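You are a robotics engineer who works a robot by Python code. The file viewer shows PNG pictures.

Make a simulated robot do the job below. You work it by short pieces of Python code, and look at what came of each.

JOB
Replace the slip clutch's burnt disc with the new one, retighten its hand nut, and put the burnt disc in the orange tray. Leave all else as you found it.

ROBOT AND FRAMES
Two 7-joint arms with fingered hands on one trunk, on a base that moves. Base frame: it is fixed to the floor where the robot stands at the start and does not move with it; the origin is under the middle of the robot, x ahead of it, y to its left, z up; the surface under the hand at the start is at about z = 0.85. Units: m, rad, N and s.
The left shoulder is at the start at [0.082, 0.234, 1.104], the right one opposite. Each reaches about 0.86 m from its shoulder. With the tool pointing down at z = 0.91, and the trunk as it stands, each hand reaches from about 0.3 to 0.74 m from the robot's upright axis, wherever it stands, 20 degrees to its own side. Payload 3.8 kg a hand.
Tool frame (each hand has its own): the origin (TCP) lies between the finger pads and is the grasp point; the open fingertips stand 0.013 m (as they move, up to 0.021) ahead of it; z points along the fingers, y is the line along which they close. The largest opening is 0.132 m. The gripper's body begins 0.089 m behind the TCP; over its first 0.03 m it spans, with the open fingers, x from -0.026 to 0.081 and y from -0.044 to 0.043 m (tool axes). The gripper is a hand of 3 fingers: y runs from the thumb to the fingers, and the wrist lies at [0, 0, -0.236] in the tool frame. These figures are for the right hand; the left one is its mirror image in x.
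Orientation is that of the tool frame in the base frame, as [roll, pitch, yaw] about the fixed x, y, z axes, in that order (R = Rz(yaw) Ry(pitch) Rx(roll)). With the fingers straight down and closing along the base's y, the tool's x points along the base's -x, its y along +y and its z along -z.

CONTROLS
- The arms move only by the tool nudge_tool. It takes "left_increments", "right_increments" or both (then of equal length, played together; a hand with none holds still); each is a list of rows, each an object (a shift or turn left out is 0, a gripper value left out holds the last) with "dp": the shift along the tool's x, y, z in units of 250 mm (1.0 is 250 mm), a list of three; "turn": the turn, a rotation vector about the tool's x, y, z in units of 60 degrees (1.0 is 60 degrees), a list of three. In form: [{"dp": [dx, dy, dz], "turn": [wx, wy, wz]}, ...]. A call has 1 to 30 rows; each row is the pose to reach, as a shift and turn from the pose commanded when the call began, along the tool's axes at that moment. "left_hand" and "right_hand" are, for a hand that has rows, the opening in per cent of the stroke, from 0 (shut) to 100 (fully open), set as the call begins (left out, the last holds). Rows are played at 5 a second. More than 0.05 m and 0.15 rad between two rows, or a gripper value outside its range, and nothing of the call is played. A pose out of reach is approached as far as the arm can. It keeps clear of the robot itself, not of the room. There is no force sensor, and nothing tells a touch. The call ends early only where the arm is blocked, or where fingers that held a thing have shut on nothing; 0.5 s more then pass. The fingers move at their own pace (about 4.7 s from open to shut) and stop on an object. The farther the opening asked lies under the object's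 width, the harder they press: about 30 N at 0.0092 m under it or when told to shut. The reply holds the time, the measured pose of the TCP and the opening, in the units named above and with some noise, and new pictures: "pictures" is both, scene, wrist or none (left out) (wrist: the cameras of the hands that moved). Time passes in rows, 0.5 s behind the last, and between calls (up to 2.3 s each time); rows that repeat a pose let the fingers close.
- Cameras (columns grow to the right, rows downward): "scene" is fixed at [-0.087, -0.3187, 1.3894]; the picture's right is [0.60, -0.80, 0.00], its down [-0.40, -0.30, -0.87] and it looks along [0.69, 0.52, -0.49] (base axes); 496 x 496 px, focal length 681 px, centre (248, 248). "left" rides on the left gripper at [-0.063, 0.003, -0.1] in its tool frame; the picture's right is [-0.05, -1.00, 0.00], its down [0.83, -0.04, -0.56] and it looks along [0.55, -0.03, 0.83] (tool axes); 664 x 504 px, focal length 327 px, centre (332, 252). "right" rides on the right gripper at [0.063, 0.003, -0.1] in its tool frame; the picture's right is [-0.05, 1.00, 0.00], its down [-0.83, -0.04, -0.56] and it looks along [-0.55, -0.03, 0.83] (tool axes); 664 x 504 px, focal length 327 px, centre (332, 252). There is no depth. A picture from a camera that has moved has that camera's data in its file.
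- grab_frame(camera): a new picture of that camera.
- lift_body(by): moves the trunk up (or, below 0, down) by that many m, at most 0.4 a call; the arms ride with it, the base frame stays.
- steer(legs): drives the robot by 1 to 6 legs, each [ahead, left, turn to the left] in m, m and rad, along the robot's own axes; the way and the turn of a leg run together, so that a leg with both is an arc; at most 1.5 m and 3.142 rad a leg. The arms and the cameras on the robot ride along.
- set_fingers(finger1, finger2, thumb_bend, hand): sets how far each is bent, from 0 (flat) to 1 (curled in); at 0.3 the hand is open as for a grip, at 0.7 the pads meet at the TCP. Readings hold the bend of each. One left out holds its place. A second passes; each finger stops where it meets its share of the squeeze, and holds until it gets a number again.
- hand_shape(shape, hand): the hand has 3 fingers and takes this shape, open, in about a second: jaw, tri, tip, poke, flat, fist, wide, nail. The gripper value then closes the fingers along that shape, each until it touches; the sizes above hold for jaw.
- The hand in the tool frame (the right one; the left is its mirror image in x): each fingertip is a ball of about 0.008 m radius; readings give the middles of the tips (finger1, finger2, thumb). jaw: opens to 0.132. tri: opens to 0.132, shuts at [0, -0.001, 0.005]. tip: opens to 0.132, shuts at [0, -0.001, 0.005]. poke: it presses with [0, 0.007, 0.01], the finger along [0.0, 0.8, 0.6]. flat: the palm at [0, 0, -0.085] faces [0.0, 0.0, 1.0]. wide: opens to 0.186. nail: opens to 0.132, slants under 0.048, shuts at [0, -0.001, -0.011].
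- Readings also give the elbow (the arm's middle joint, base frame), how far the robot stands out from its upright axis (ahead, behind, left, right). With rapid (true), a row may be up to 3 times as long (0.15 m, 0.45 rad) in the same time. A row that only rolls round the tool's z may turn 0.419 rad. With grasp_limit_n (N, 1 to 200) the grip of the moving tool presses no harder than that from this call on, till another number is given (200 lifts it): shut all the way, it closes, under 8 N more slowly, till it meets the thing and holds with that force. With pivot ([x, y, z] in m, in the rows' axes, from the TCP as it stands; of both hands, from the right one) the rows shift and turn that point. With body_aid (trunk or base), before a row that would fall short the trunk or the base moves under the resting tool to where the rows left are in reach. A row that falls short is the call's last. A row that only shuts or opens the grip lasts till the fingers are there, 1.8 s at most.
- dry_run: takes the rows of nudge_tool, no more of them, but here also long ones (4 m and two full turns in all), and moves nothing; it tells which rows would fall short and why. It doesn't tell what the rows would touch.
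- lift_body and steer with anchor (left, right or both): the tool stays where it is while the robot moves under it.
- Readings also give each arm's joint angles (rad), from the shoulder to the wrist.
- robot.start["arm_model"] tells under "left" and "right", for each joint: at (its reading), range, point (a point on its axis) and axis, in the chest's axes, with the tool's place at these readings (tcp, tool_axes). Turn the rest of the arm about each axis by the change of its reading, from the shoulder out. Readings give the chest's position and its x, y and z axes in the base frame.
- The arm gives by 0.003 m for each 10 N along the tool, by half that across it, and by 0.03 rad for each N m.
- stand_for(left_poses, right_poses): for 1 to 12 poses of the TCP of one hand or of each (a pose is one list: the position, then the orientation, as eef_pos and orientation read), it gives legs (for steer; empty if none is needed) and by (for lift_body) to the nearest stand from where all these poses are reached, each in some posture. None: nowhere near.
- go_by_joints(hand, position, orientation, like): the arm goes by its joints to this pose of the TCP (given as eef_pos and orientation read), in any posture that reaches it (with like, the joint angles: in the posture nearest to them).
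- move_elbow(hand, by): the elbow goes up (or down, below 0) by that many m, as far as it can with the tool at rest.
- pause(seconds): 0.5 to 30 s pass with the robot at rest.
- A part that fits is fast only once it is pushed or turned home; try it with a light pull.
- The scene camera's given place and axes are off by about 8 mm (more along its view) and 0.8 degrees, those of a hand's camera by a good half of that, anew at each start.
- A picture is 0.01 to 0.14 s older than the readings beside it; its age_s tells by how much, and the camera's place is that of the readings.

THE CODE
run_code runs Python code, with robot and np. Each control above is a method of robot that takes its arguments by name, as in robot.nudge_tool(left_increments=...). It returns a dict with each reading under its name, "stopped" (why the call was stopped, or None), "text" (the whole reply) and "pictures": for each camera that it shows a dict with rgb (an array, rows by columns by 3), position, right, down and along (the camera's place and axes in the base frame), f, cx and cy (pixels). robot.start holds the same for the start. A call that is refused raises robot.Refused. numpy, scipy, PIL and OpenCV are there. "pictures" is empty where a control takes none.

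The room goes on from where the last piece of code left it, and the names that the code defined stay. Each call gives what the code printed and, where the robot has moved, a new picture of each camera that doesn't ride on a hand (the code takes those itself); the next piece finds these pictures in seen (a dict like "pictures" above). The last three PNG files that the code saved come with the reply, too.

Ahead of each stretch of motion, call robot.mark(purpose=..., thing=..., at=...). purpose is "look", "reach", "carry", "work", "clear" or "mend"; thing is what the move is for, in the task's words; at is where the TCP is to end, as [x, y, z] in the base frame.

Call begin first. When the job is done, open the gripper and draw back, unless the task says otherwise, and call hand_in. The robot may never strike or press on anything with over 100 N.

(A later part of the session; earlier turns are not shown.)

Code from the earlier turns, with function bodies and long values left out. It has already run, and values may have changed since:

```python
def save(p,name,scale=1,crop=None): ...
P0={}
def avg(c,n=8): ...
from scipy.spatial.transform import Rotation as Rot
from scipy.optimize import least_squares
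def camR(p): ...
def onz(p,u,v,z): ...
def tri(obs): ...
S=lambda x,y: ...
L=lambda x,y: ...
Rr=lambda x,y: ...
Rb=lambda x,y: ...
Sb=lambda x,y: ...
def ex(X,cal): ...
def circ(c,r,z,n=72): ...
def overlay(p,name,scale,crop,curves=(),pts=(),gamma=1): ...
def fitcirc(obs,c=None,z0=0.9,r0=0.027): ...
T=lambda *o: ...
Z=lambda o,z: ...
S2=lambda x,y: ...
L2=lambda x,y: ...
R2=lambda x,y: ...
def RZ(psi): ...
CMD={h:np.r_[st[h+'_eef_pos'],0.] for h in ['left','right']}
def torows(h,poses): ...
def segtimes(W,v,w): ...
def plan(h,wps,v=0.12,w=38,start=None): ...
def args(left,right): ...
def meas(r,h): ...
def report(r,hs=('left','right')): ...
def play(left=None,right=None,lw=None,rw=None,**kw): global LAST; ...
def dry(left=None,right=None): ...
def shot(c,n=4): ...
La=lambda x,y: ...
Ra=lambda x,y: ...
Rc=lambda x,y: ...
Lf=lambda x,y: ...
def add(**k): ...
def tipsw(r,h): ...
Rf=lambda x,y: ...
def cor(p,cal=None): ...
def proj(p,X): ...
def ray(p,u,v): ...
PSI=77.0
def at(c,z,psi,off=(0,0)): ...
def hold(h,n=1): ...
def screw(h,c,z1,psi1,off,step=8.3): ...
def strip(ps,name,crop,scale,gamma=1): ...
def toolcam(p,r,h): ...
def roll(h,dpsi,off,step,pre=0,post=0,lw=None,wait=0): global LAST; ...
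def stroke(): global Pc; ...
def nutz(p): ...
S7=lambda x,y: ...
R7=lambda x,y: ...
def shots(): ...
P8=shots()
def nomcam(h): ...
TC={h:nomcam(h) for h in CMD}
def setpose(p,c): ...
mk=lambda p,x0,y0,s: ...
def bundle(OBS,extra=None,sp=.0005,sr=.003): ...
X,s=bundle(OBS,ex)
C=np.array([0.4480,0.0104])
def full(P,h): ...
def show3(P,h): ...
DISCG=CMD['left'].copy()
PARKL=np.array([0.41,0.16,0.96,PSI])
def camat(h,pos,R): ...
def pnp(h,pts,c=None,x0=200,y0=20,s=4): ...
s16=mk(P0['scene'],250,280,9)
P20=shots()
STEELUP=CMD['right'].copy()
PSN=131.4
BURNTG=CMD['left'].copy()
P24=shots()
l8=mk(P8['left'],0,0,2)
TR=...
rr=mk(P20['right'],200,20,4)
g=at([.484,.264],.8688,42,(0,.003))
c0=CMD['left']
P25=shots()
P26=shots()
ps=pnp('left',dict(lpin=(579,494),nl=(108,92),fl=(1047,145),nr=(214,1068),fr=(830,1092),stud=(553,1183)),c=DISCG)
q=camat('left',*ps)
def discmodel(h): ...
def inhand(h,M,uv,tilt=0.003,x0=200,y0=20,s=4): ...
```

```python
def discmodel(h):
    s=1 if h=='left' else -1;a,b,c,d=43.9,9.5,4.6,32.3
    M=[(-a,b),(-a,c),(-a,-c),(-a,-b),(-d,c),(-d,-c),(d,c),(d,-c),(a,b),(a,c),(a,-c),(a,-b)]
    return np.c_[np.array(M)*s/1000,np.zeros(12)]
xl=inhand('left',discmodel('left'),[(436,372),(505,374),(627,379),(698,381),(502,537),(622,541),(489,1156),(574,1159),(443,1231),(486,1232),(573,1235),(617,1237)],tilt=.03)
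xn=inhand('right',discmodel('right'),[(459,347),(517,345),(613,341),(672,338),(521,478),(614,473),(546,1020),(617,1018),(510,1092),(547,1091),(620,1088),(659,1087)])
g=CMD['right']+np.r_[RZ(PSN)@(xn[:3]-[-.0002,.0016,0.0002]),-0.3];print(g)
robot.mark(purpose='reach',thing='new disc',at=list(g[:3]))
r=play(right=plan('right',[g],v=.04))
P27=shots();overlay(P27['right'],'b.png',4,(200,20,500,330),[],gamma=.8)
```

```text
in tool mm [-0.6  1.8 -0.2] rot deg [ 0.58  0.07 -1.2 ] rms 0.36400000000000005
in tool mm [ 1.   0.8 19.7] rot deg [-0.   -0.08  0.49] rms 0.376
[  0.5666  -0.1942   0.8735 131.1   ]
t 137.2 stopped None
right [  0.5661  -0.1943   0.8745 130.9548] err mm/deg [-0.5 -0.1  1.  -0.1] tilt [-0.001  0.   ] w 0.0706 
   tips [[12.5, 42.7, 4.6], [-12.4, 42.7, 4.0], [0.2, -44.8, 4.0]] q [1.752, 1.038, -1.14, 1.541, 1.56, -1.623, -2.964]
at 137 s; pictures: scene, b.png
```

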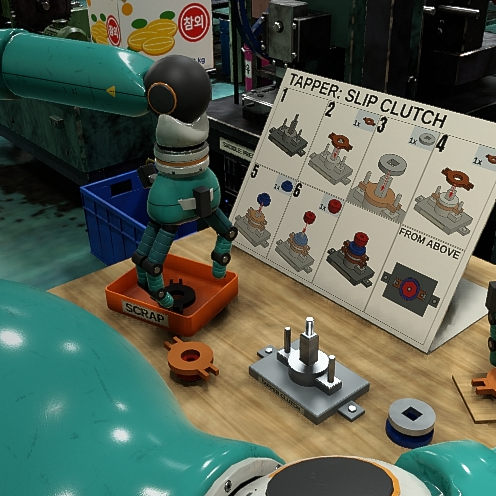

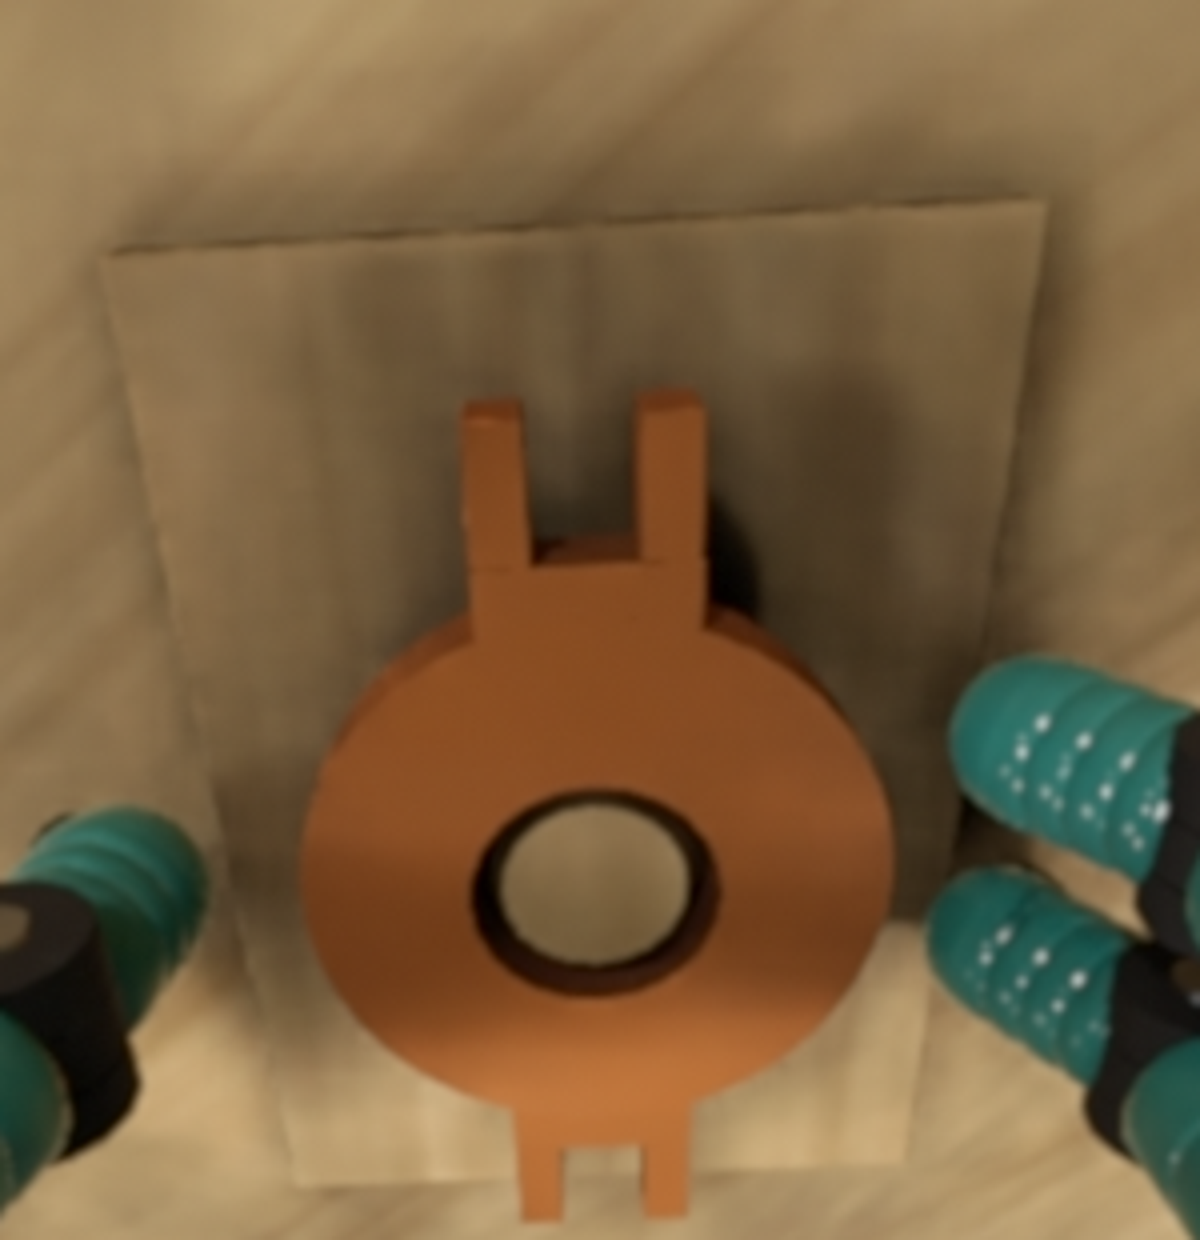

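```python
xn=inhand('right',discmodel('right'),[(461,421),(525,417),(635,411),(707,407),(533,567),(639,561),(564,1148),(641,1146),(522,1222),(563,1221),(645,1218),(688,1217)])
r=play(right=hold('right'),rw=0,grasp_limit_n=18)
g=np.array([*STEELUP[:2],.937,PSI]);c0=CMD['right']
robot.mark(purpose='carry',thing='new disc',at=[*g[:2],.893])
r=play(right=plan('right',[[*c0[:2],.895,c0[3]],[.55,-.165,.93,124],[.475,-.035,.972,85],[*g[:2],.968,PSI]],v=[.035,.1,.14,.08]))
P28=shots();show3(P28,'right')
```

```text
in tool mm [-0.5  1.9 -1. ] rot deg [-0.02 -0.16 -0.05] rms 0.564
t 138.9 stopped None
right [  0.5661  -0.1942   0.8747 131.0694] err mm/deg [-0.5 -0.   1.2 -0. ] tilt [-0.001  0.   ] w 0.0478 
   tips [[11.6, 32.8, 5.9], [-12.2, 31.4, 5.5], [0.8, -32.1, 4.2]] q [1.752, 1.038, -1.14, 1.543, 1.56, -1.623, -2.962]
t 142.8 stopped None
right [ 0.4505  0.0097  0.9683 76.9822] err mm/deg [ 0.4 -0.4  0.3 -0. ] tilt [-0.003  0.001] w 0.0477 
   tips [[11.6, 32.8, 5.9], [-12.2, 31.4, 5.5], [0.8, -32.1, 4.2]] q [2.046, 0.681, -1.136, 1.702, 1.726, -1.742, -1.419]
at 143 s; pictures: scene, a.png, b.png, c.png
```

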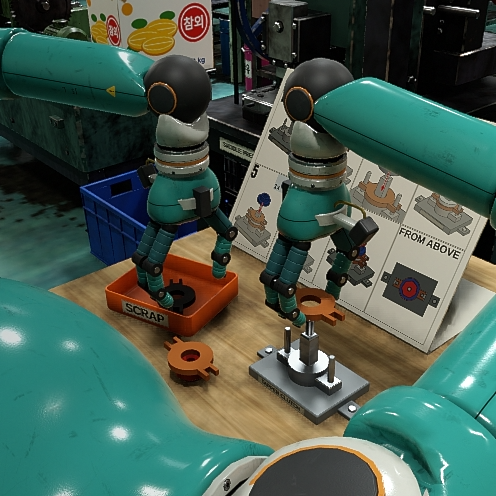

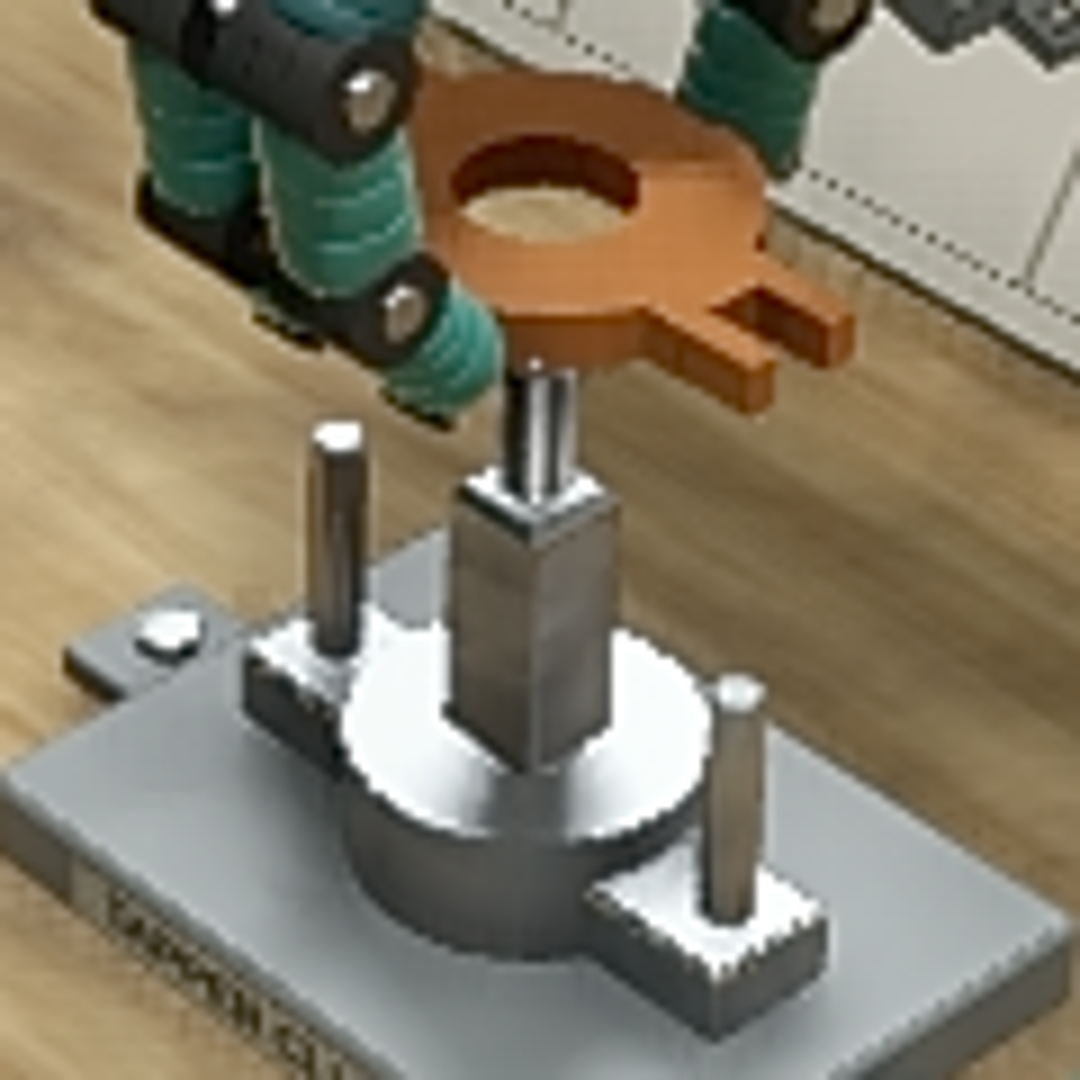

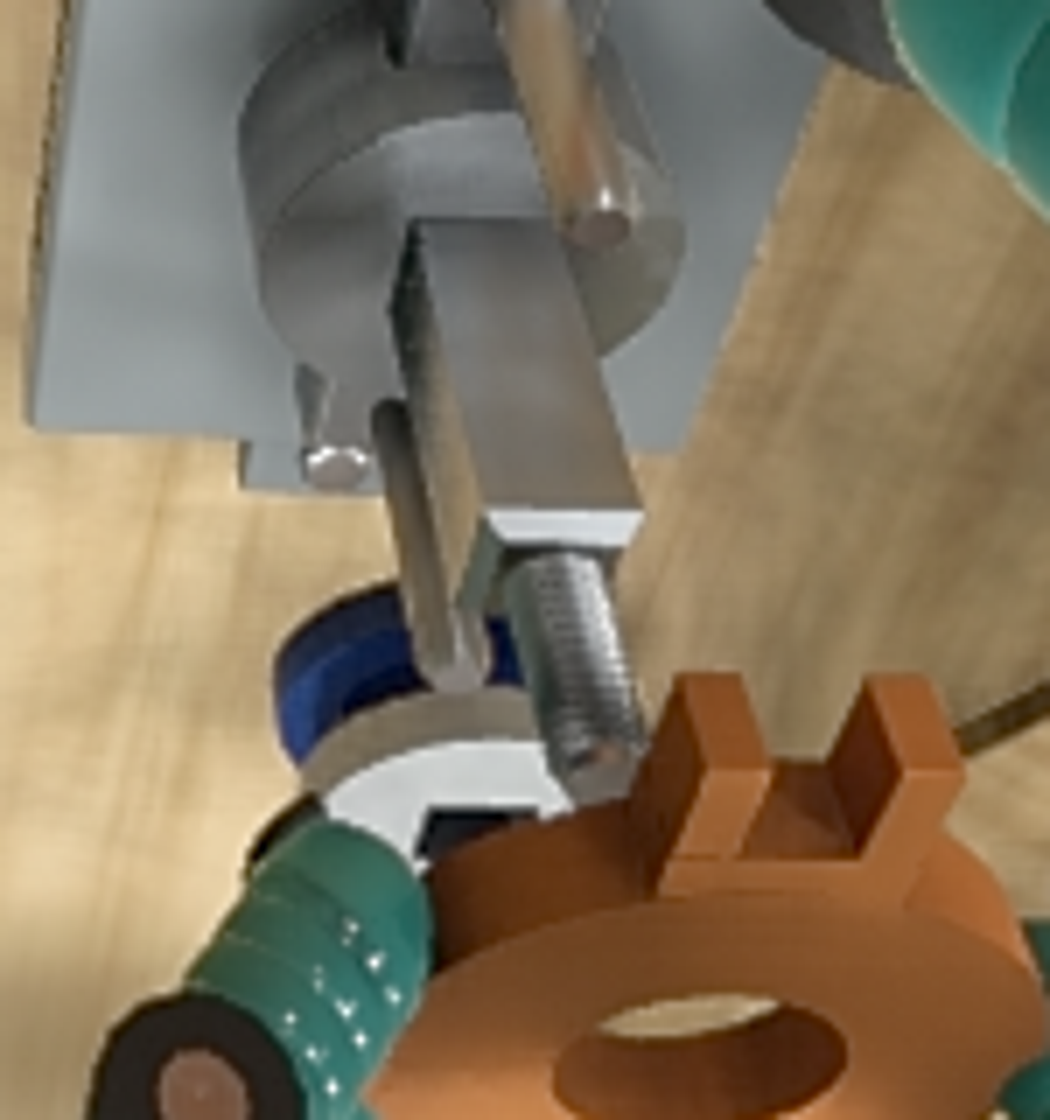

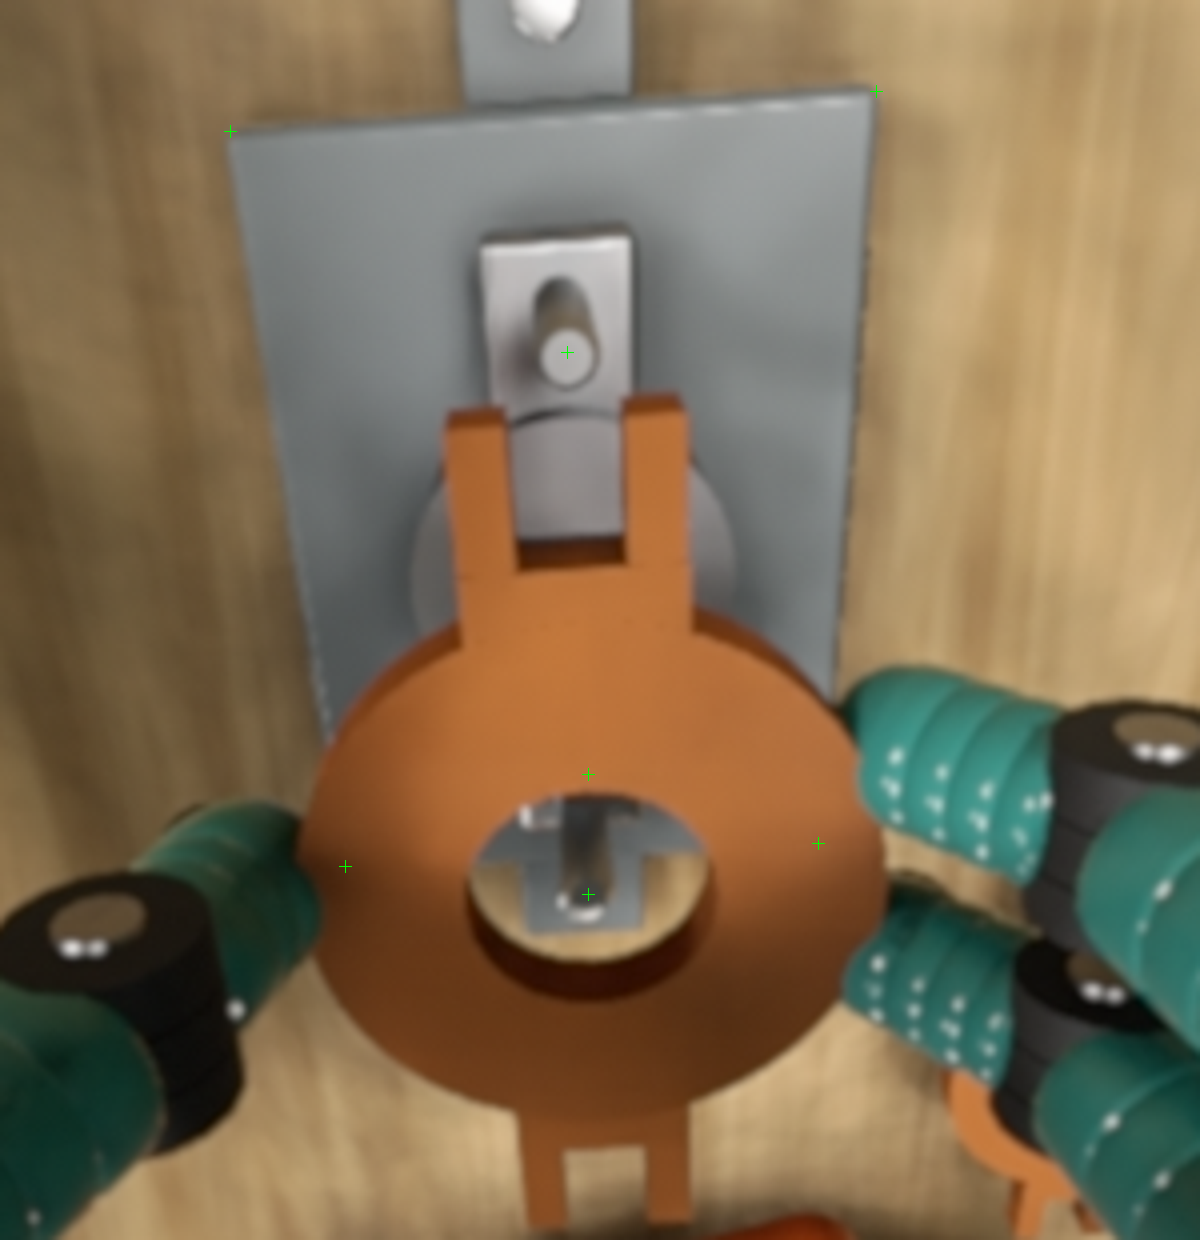

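```python
xn=inhand('right',discmodel('right'),[(444,430),(508,425),(620,418),(689,412),(517,572),(626,565),(563,1151),(644,1147),(529,1228),(569,1227),(649,1223),(692,1221)],tilt=.01)
psi=PSI+0.1+np.degrees(xn[5])
g=at(C,.935,psi,xn[:2])-[-.0003,0,0,0];print(g,CMD['right'])
robot.mark(purpose='carry',thing='new disc',at=[*g[:2],.892])
r=play(right=plan('right',[g],v=.04))
P29=shots();show3(P29,'right')
```

```text
in tool mm [-1.2  1.5 -0.5] rot deg [-0.31 -0.9  -1.24] rms 0.35600000000000004
[ 0.4494  0.0089  0.935  75.8553] [ 0.4501  0.0101  0.968  77.    ]
t 144.7 stopped None
right [ 0.4487  0.0091  0.9356 76.0653] err mm/deg [-0.7  0.2  0.6  0.2] tilt [-0.002 -0.002] w 0.0477 
   tips [[11.6, 32.8, 5.9], [-12.2, 31.4, 5.5], [0.8, -32.1, 4.2]] q [1.99, 0.677, -1.164, 1.738, 1.67, -1.7, -1.391]
at 145 s; pictures: scene, a.png, b.png, c.png
```

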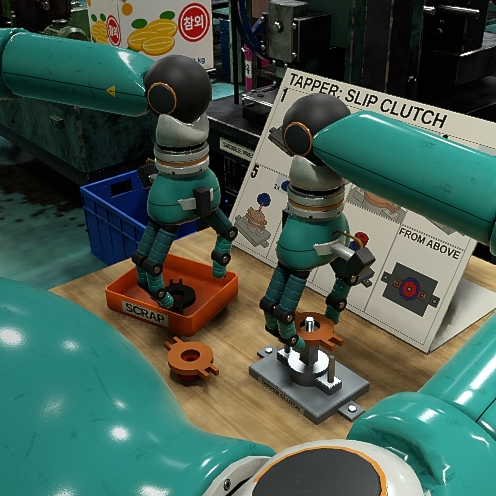

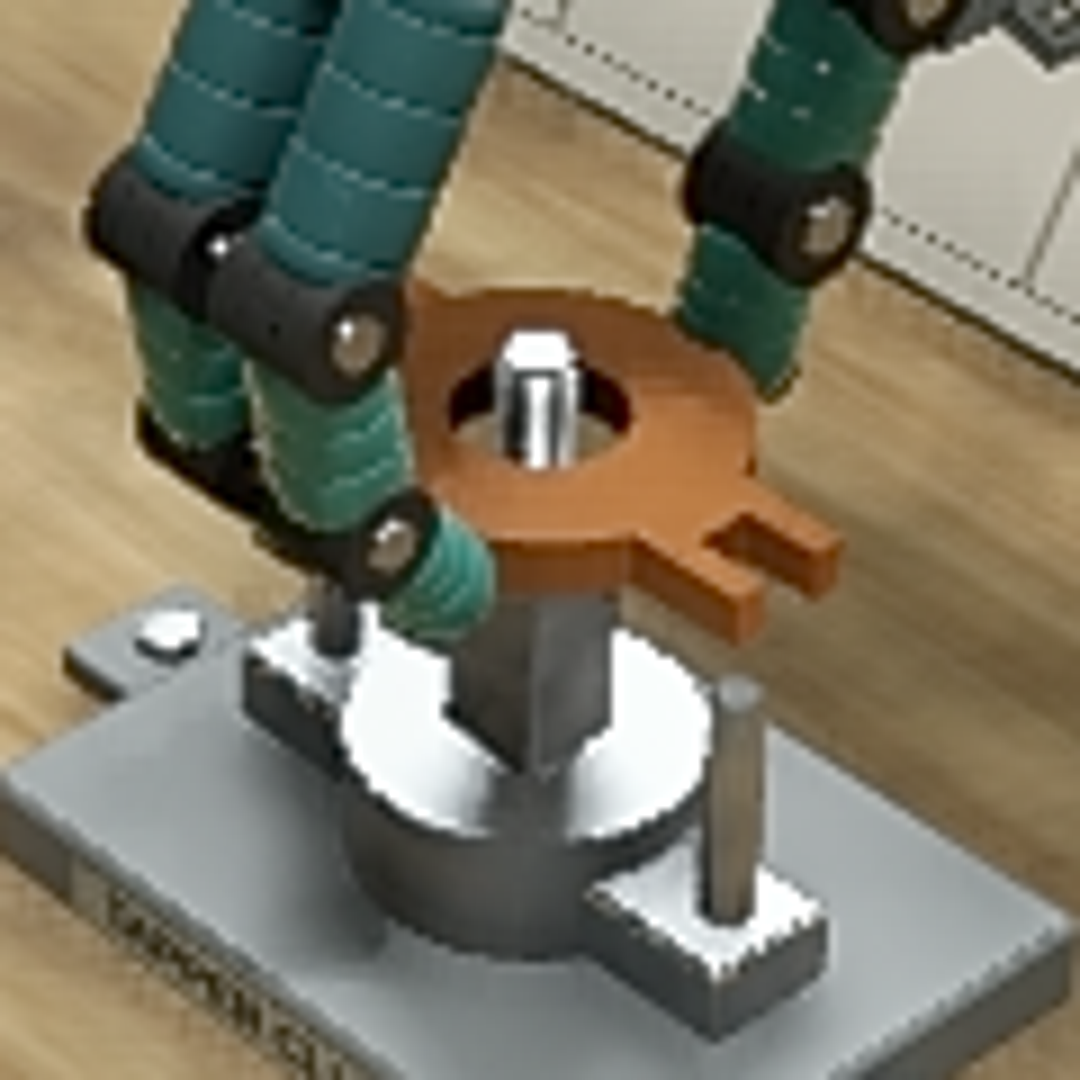

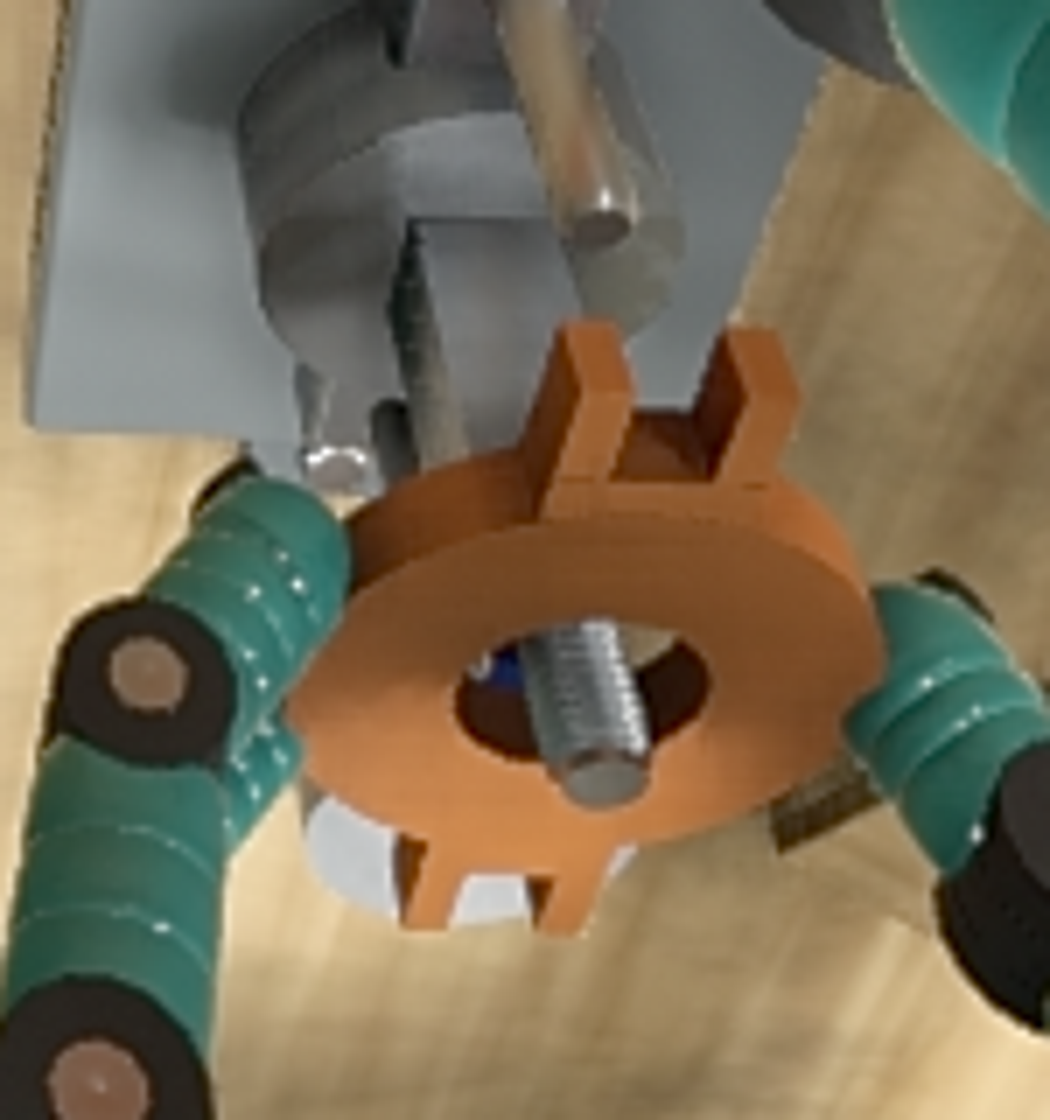

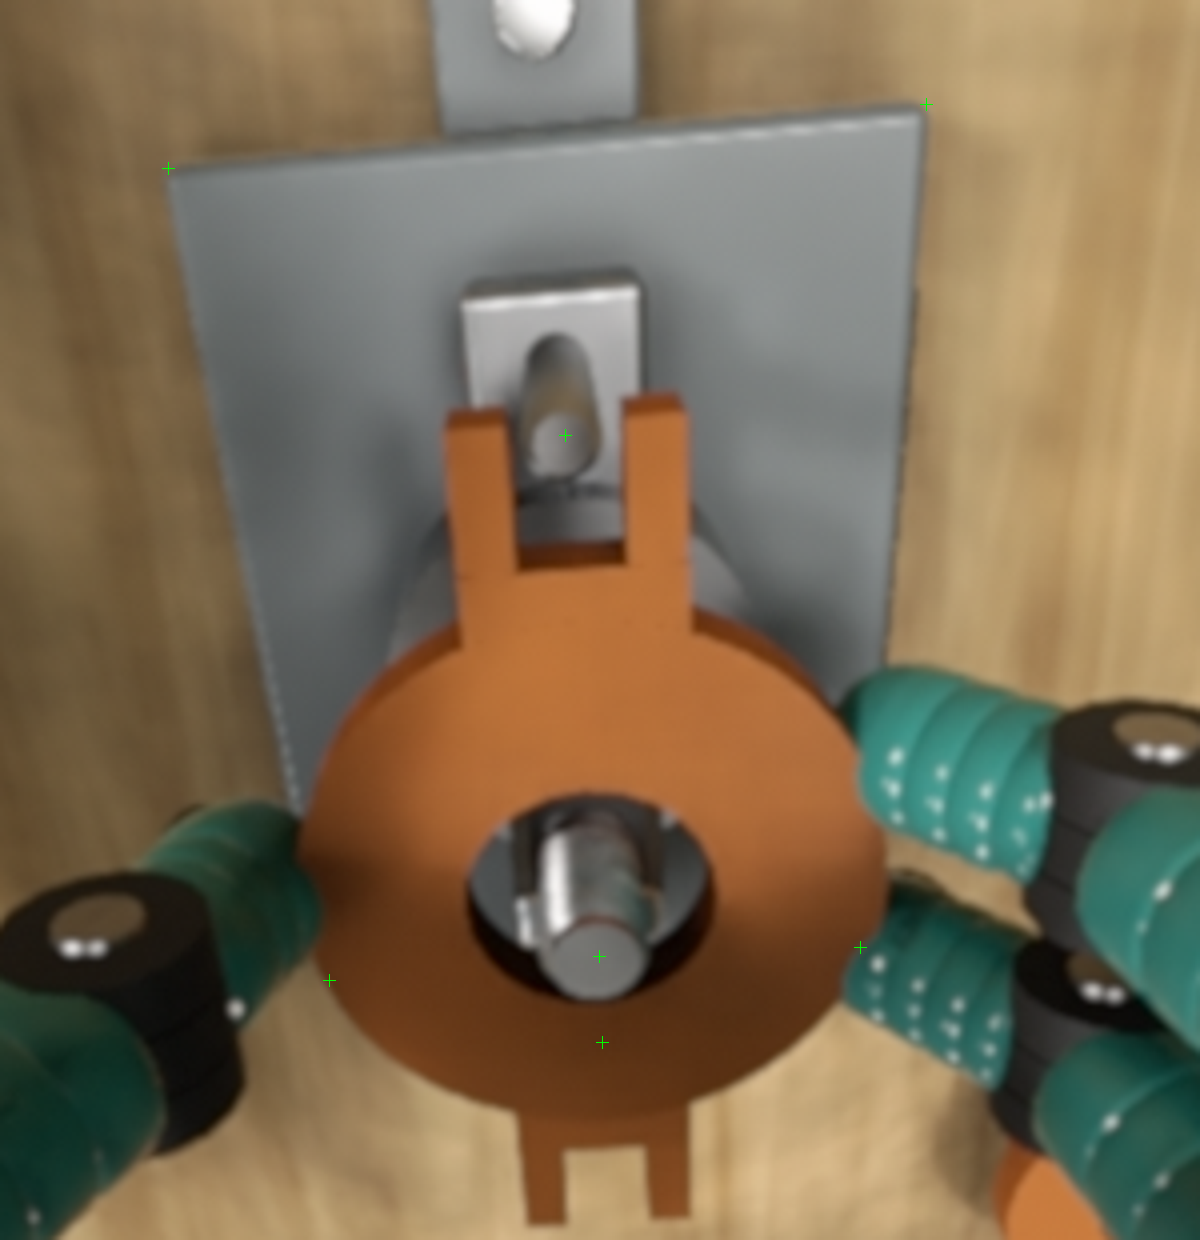

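```python
def viewcam(P,h,pts,own):
    if own: x0,y0,s=200,20,4
    else: x0,y0=proj(cor(P[h]),[*C,.915])[0].astype(int)-[75,70];s=7
    return camat(h,*pnp(h,pts,P[h]['cmd'],x0,y0,s)),x0,y0,s
SCV=(cor(P0['scene']),250,280,9)
def partfit(views,z0):
    def f(x):
        r=[x[3:5]/.02]
        for (q,x0,y0,s),pts in views:
            M=np.array([k if len(k)==3 else (*k,0) for k in pts])/1000;uv=np.array(list(pts.values()))/s+[x0,y0]
            W=np.r_[C,z0]+(x[:3]+Rot.from_rotvec(x[3:]).apply(M))@RZ(PSI).T
            r.append((proj(q,W)-uv).ravel()/.4)
        return np.concatenate(r)
    r=least_squares(f,np.zeros(6),x_scale=.001)
    print('part off axis (tool axes) mm',np.round(r.x[:2]*1000,2),'top z',round(z0-r.x[2],4),'rot deg',np.degrees(r.x[3:]).round(2),'rms',(np.sqrt(np.mean(r.fun[2:]**2))*.4).round(2));return r.x
vl=(viewcam(P29,'left',dict(lpin=(604,227),stud=(604,783),nr=(25,430),fr=(686,455),rbolt=(336,468),rtn=(240,489)),0),
 {(-43.9,9.5):(579,395),(-43.9,4.6):(634,396),(-43.9,-4.6):(746,400),(-43.9,-9.5):(802,403),(-32.3,4.6):(608,479),(-32.3,-4.6):(713,482),(32.3,4.6):(465,873),(32.3,-4.6):(555,878),(43.9,9.5):(402,928),(43.9,4.6):(447,930),(43.9,-4.6):(534,935),(43.9,-9.5):(579,937)})
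keysR=[tuple(m[:2]*1000) for m in discmodel('right')]
vr=(viewcam(P29,'right',dict(rpin=(560,443),stud=(594,960),fr=(163,175),nr=(927,115)),1),
 dict(zip(keysR,[(444,430),(508,425),(620,418),(689,412),(517,572),(626,565),(563,1151),(644,1147),(528,1226),(567,1225),(649,1220),(691,1218)])))
vs=(SCV,{(43.9,9.5):(742,600),(43.9,4.6):(766,582),(43.9,-4.6):(820,552),(43.9,-9.5):(843,537),(0,0):(540,412)})
for v in ([vl],[vr],[vl,vr],[vl,vr,vs]): x=partfit(v,.935)
for n in ['lpin','rpin','stud']: print(n,RZ(PSI).T@(X[n]-[*C,.9])*1000)
```

```text
true-cmd mm [ 0.9 -1.5 -0.4] rot deg [-0.05  0.24 -0.03] res [-0.3 -0.3  0.5  0.3  0.7 -0.2 -0.7 -0.3 -0.3  0.4 -0.   0.2]
true-cmd mm [-0.4  0.1 -0.2] rot deg [-0.14 -0.    0.17] res [ 0.3 -0.2 -0.1  0.7  0.8 -0.1 -1.  -0.5]
part off axis (tool axes) mm [ 2.52 -0.68] top z 0.935 rot deg [ 0.38  0.04 -0.26] rms 0.21
part off axis (tool axes) mm [-0.08  0.06] top z 0.935 rot deg [-0.27 -0.68 -0.22] rms 0.36
part off axis (tool axes) mm [0.45 0.07] top z 0.9363 rot deg [-0.01 -0.01 -0.27] rms 0.44
part off axis (tool axes) mm [0.46 0.06] top z 0.9363 rot deg [ 0.    0.01 -0.28] rms 0.41
lpin [-37.0994   0.3556 -12.386 ]
rpin [ 36.9729  -0.2485 -12.3636]
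stud [ -0.2906  -0.0965 -45.4194]
at 145 s; pictures: none, as the robot has not moved
```

```python
def tshift(h,d,dpsi=0): return CMD[h]+np.r_[RZ(PSI)@np.array(d),dpsi]
r=play(right=plan('right',[tshift('right',[-.0003,0,.002]),tshift('right',[-.0003,0,.0145])],v=.013))
P30=shots();show3(P30,'right')
```

```text
t 146.4 stopped None
right [ 0.4493  0.0088  0.9219 76.0653] err mm/deg [-0.2 -0.4  1.4  0.2] tilt [-0.002 -0.002] w 0.0477 
   tips [[11.6, 32.8, 5.9], [-12.2, 31.4, 5.5], [0.8, -32.1, 4.2]] q [1.986, 0.679, -1.196, 1.744, 1.66, -1.669, -1.393]
at 146 s; pictures: scene, a.png, b.png, c.png
```

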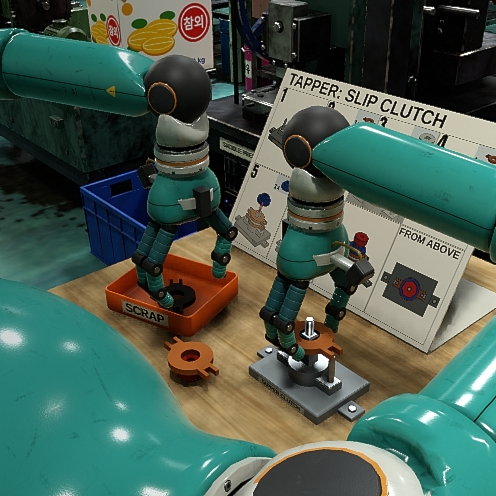

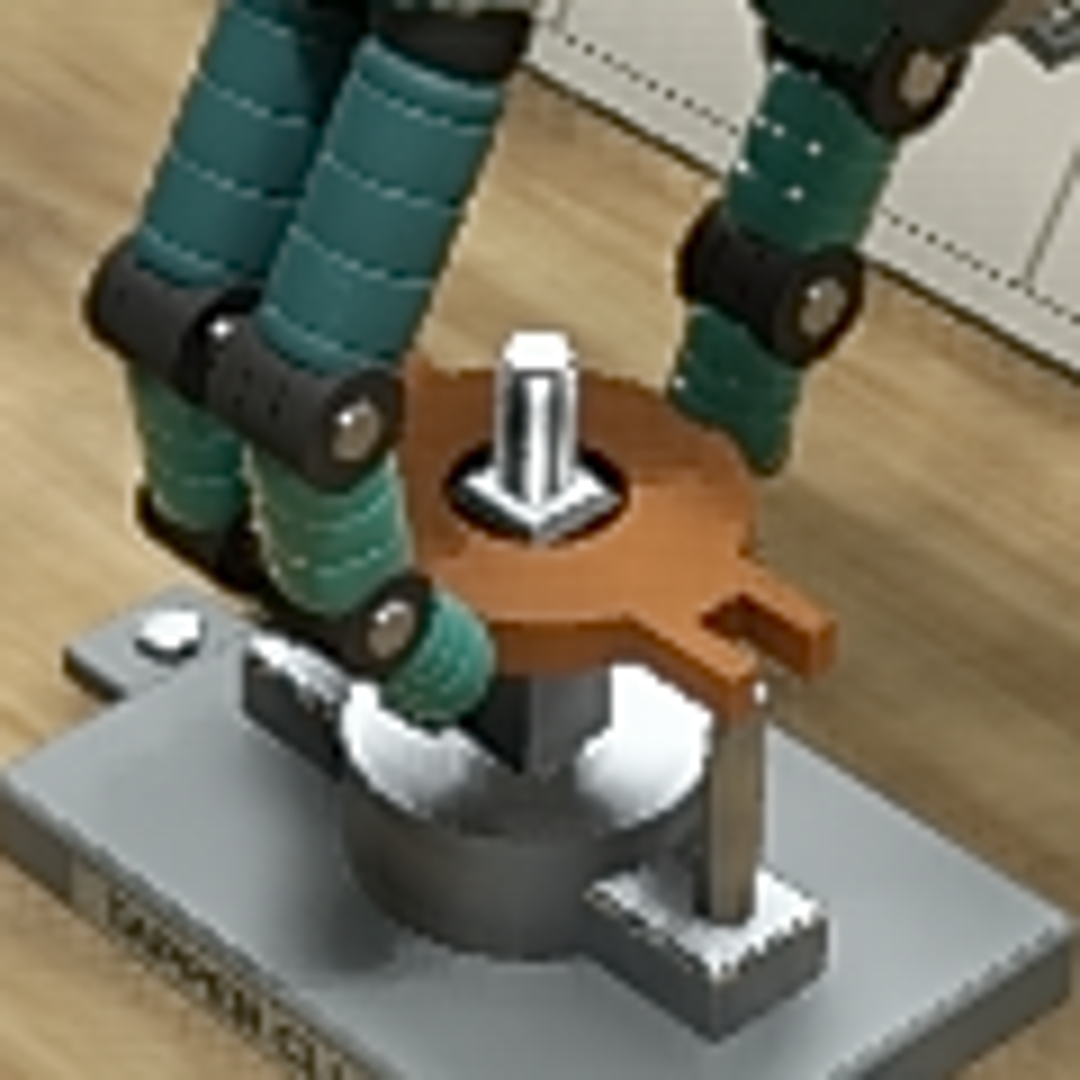

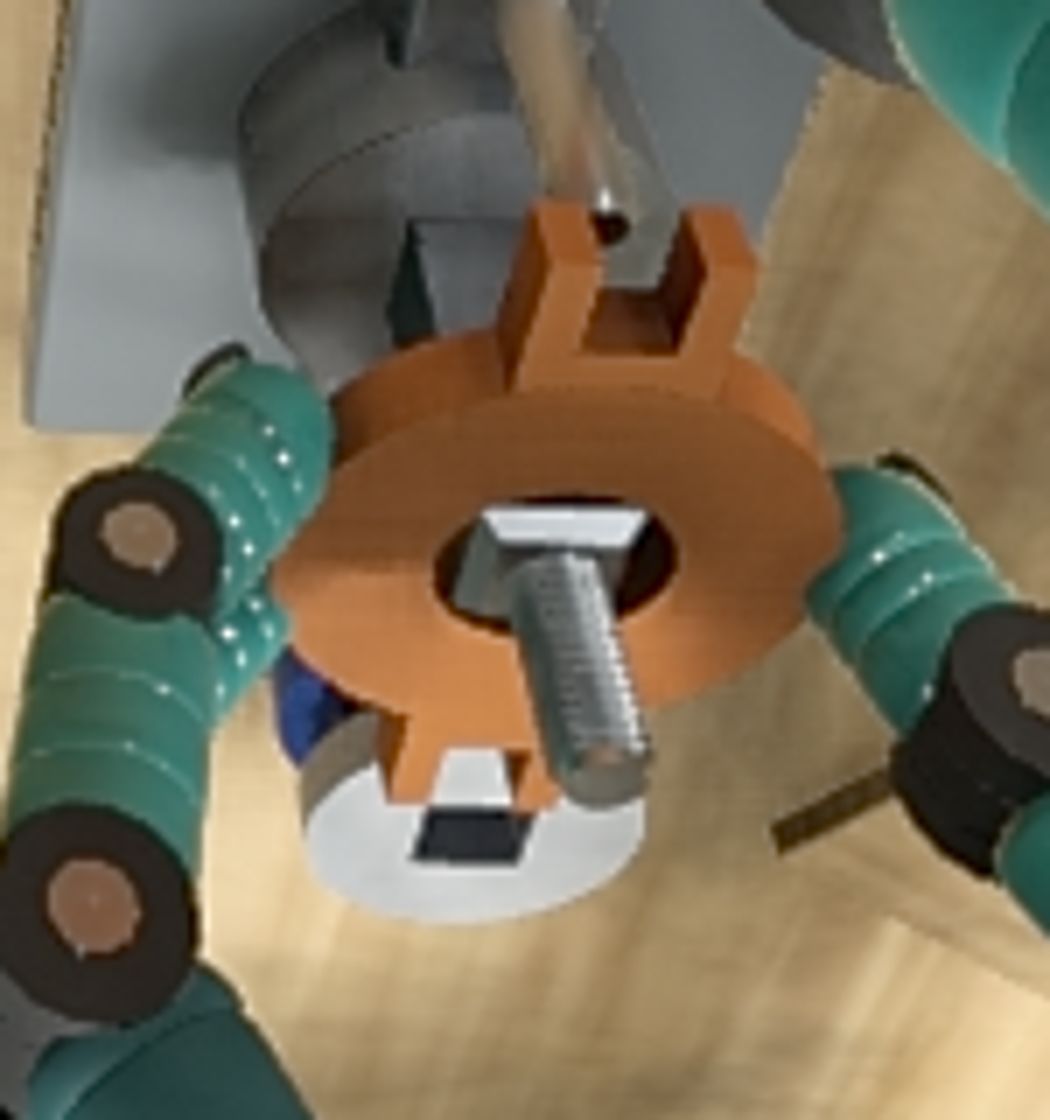

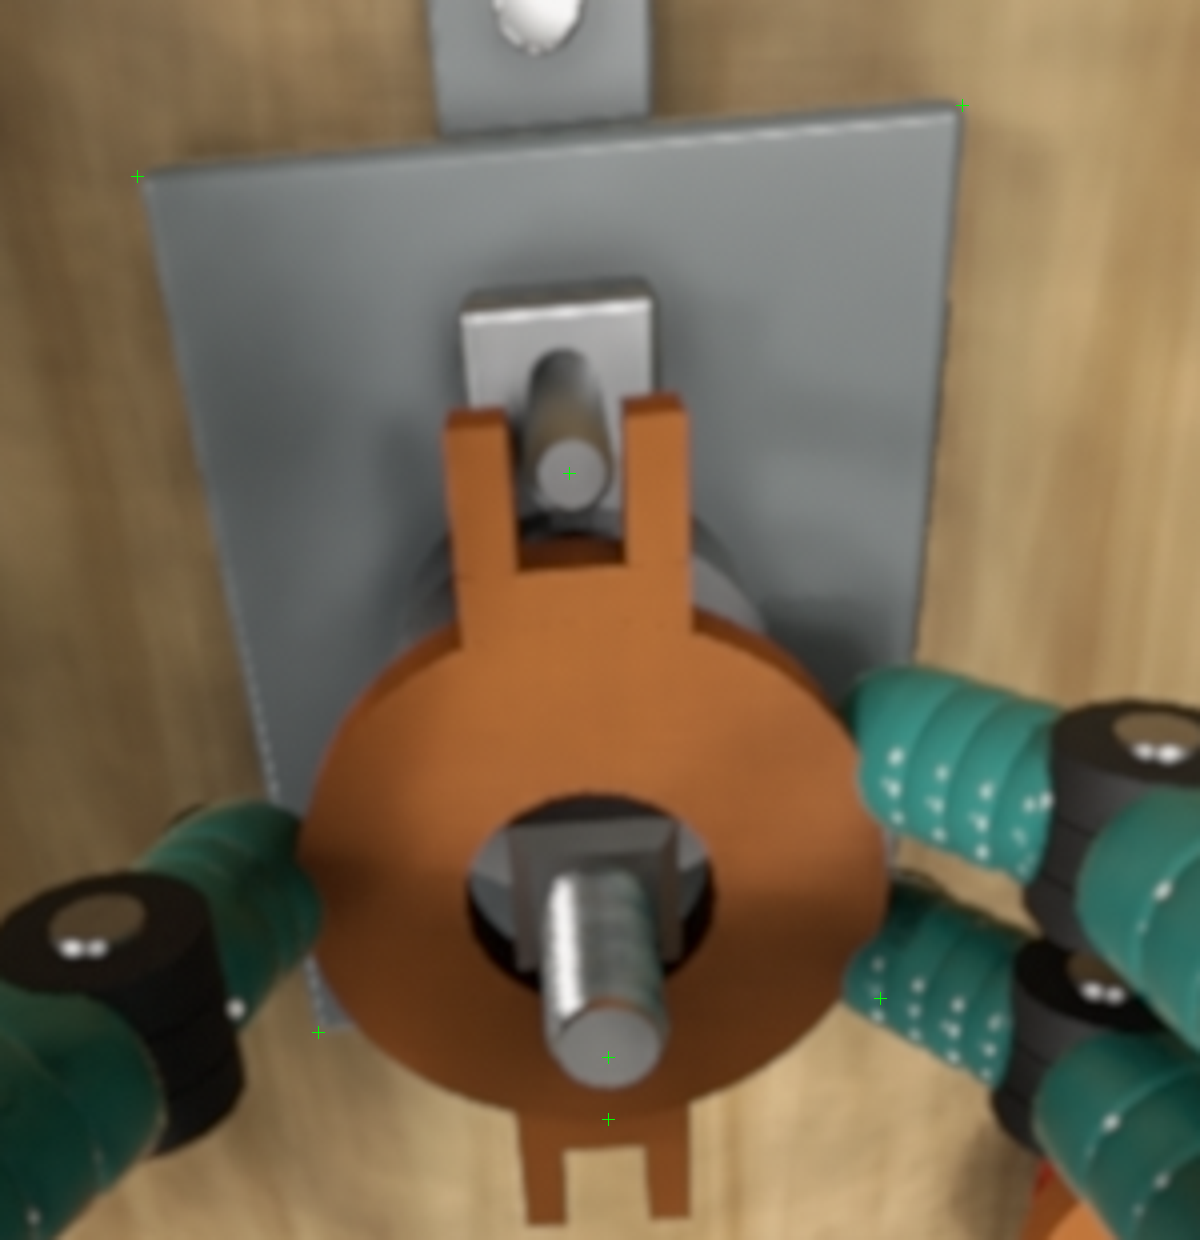

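```python
r=play(right=plan('right',[tshift('right',[0,.0002,.007]),tshift('right',[0,.0002,.026]),tshift('right',[0,.0002,.0298])],v=[.012,.025,.012]))
P31=shots();show3(P31,'right')
```

```text
t 148.7 stopped None
right [ 0.448   0.0098  0.8914 76.0653] err mm/deg [-1.3  0.6  0.7  0.2] tilt [-0.002 -0.002] w 0.0477 
   tips [[12.6, 30.5, 4.9], [-12.2, 31.4, 5.5], [0.8, -32.1, 4.2]] q [1.936, 0.667, -1.223, 1.758, 1.606, -1.63, -1.386]
at 149 s; pictures: scene, a.png, b.png, c.png
```

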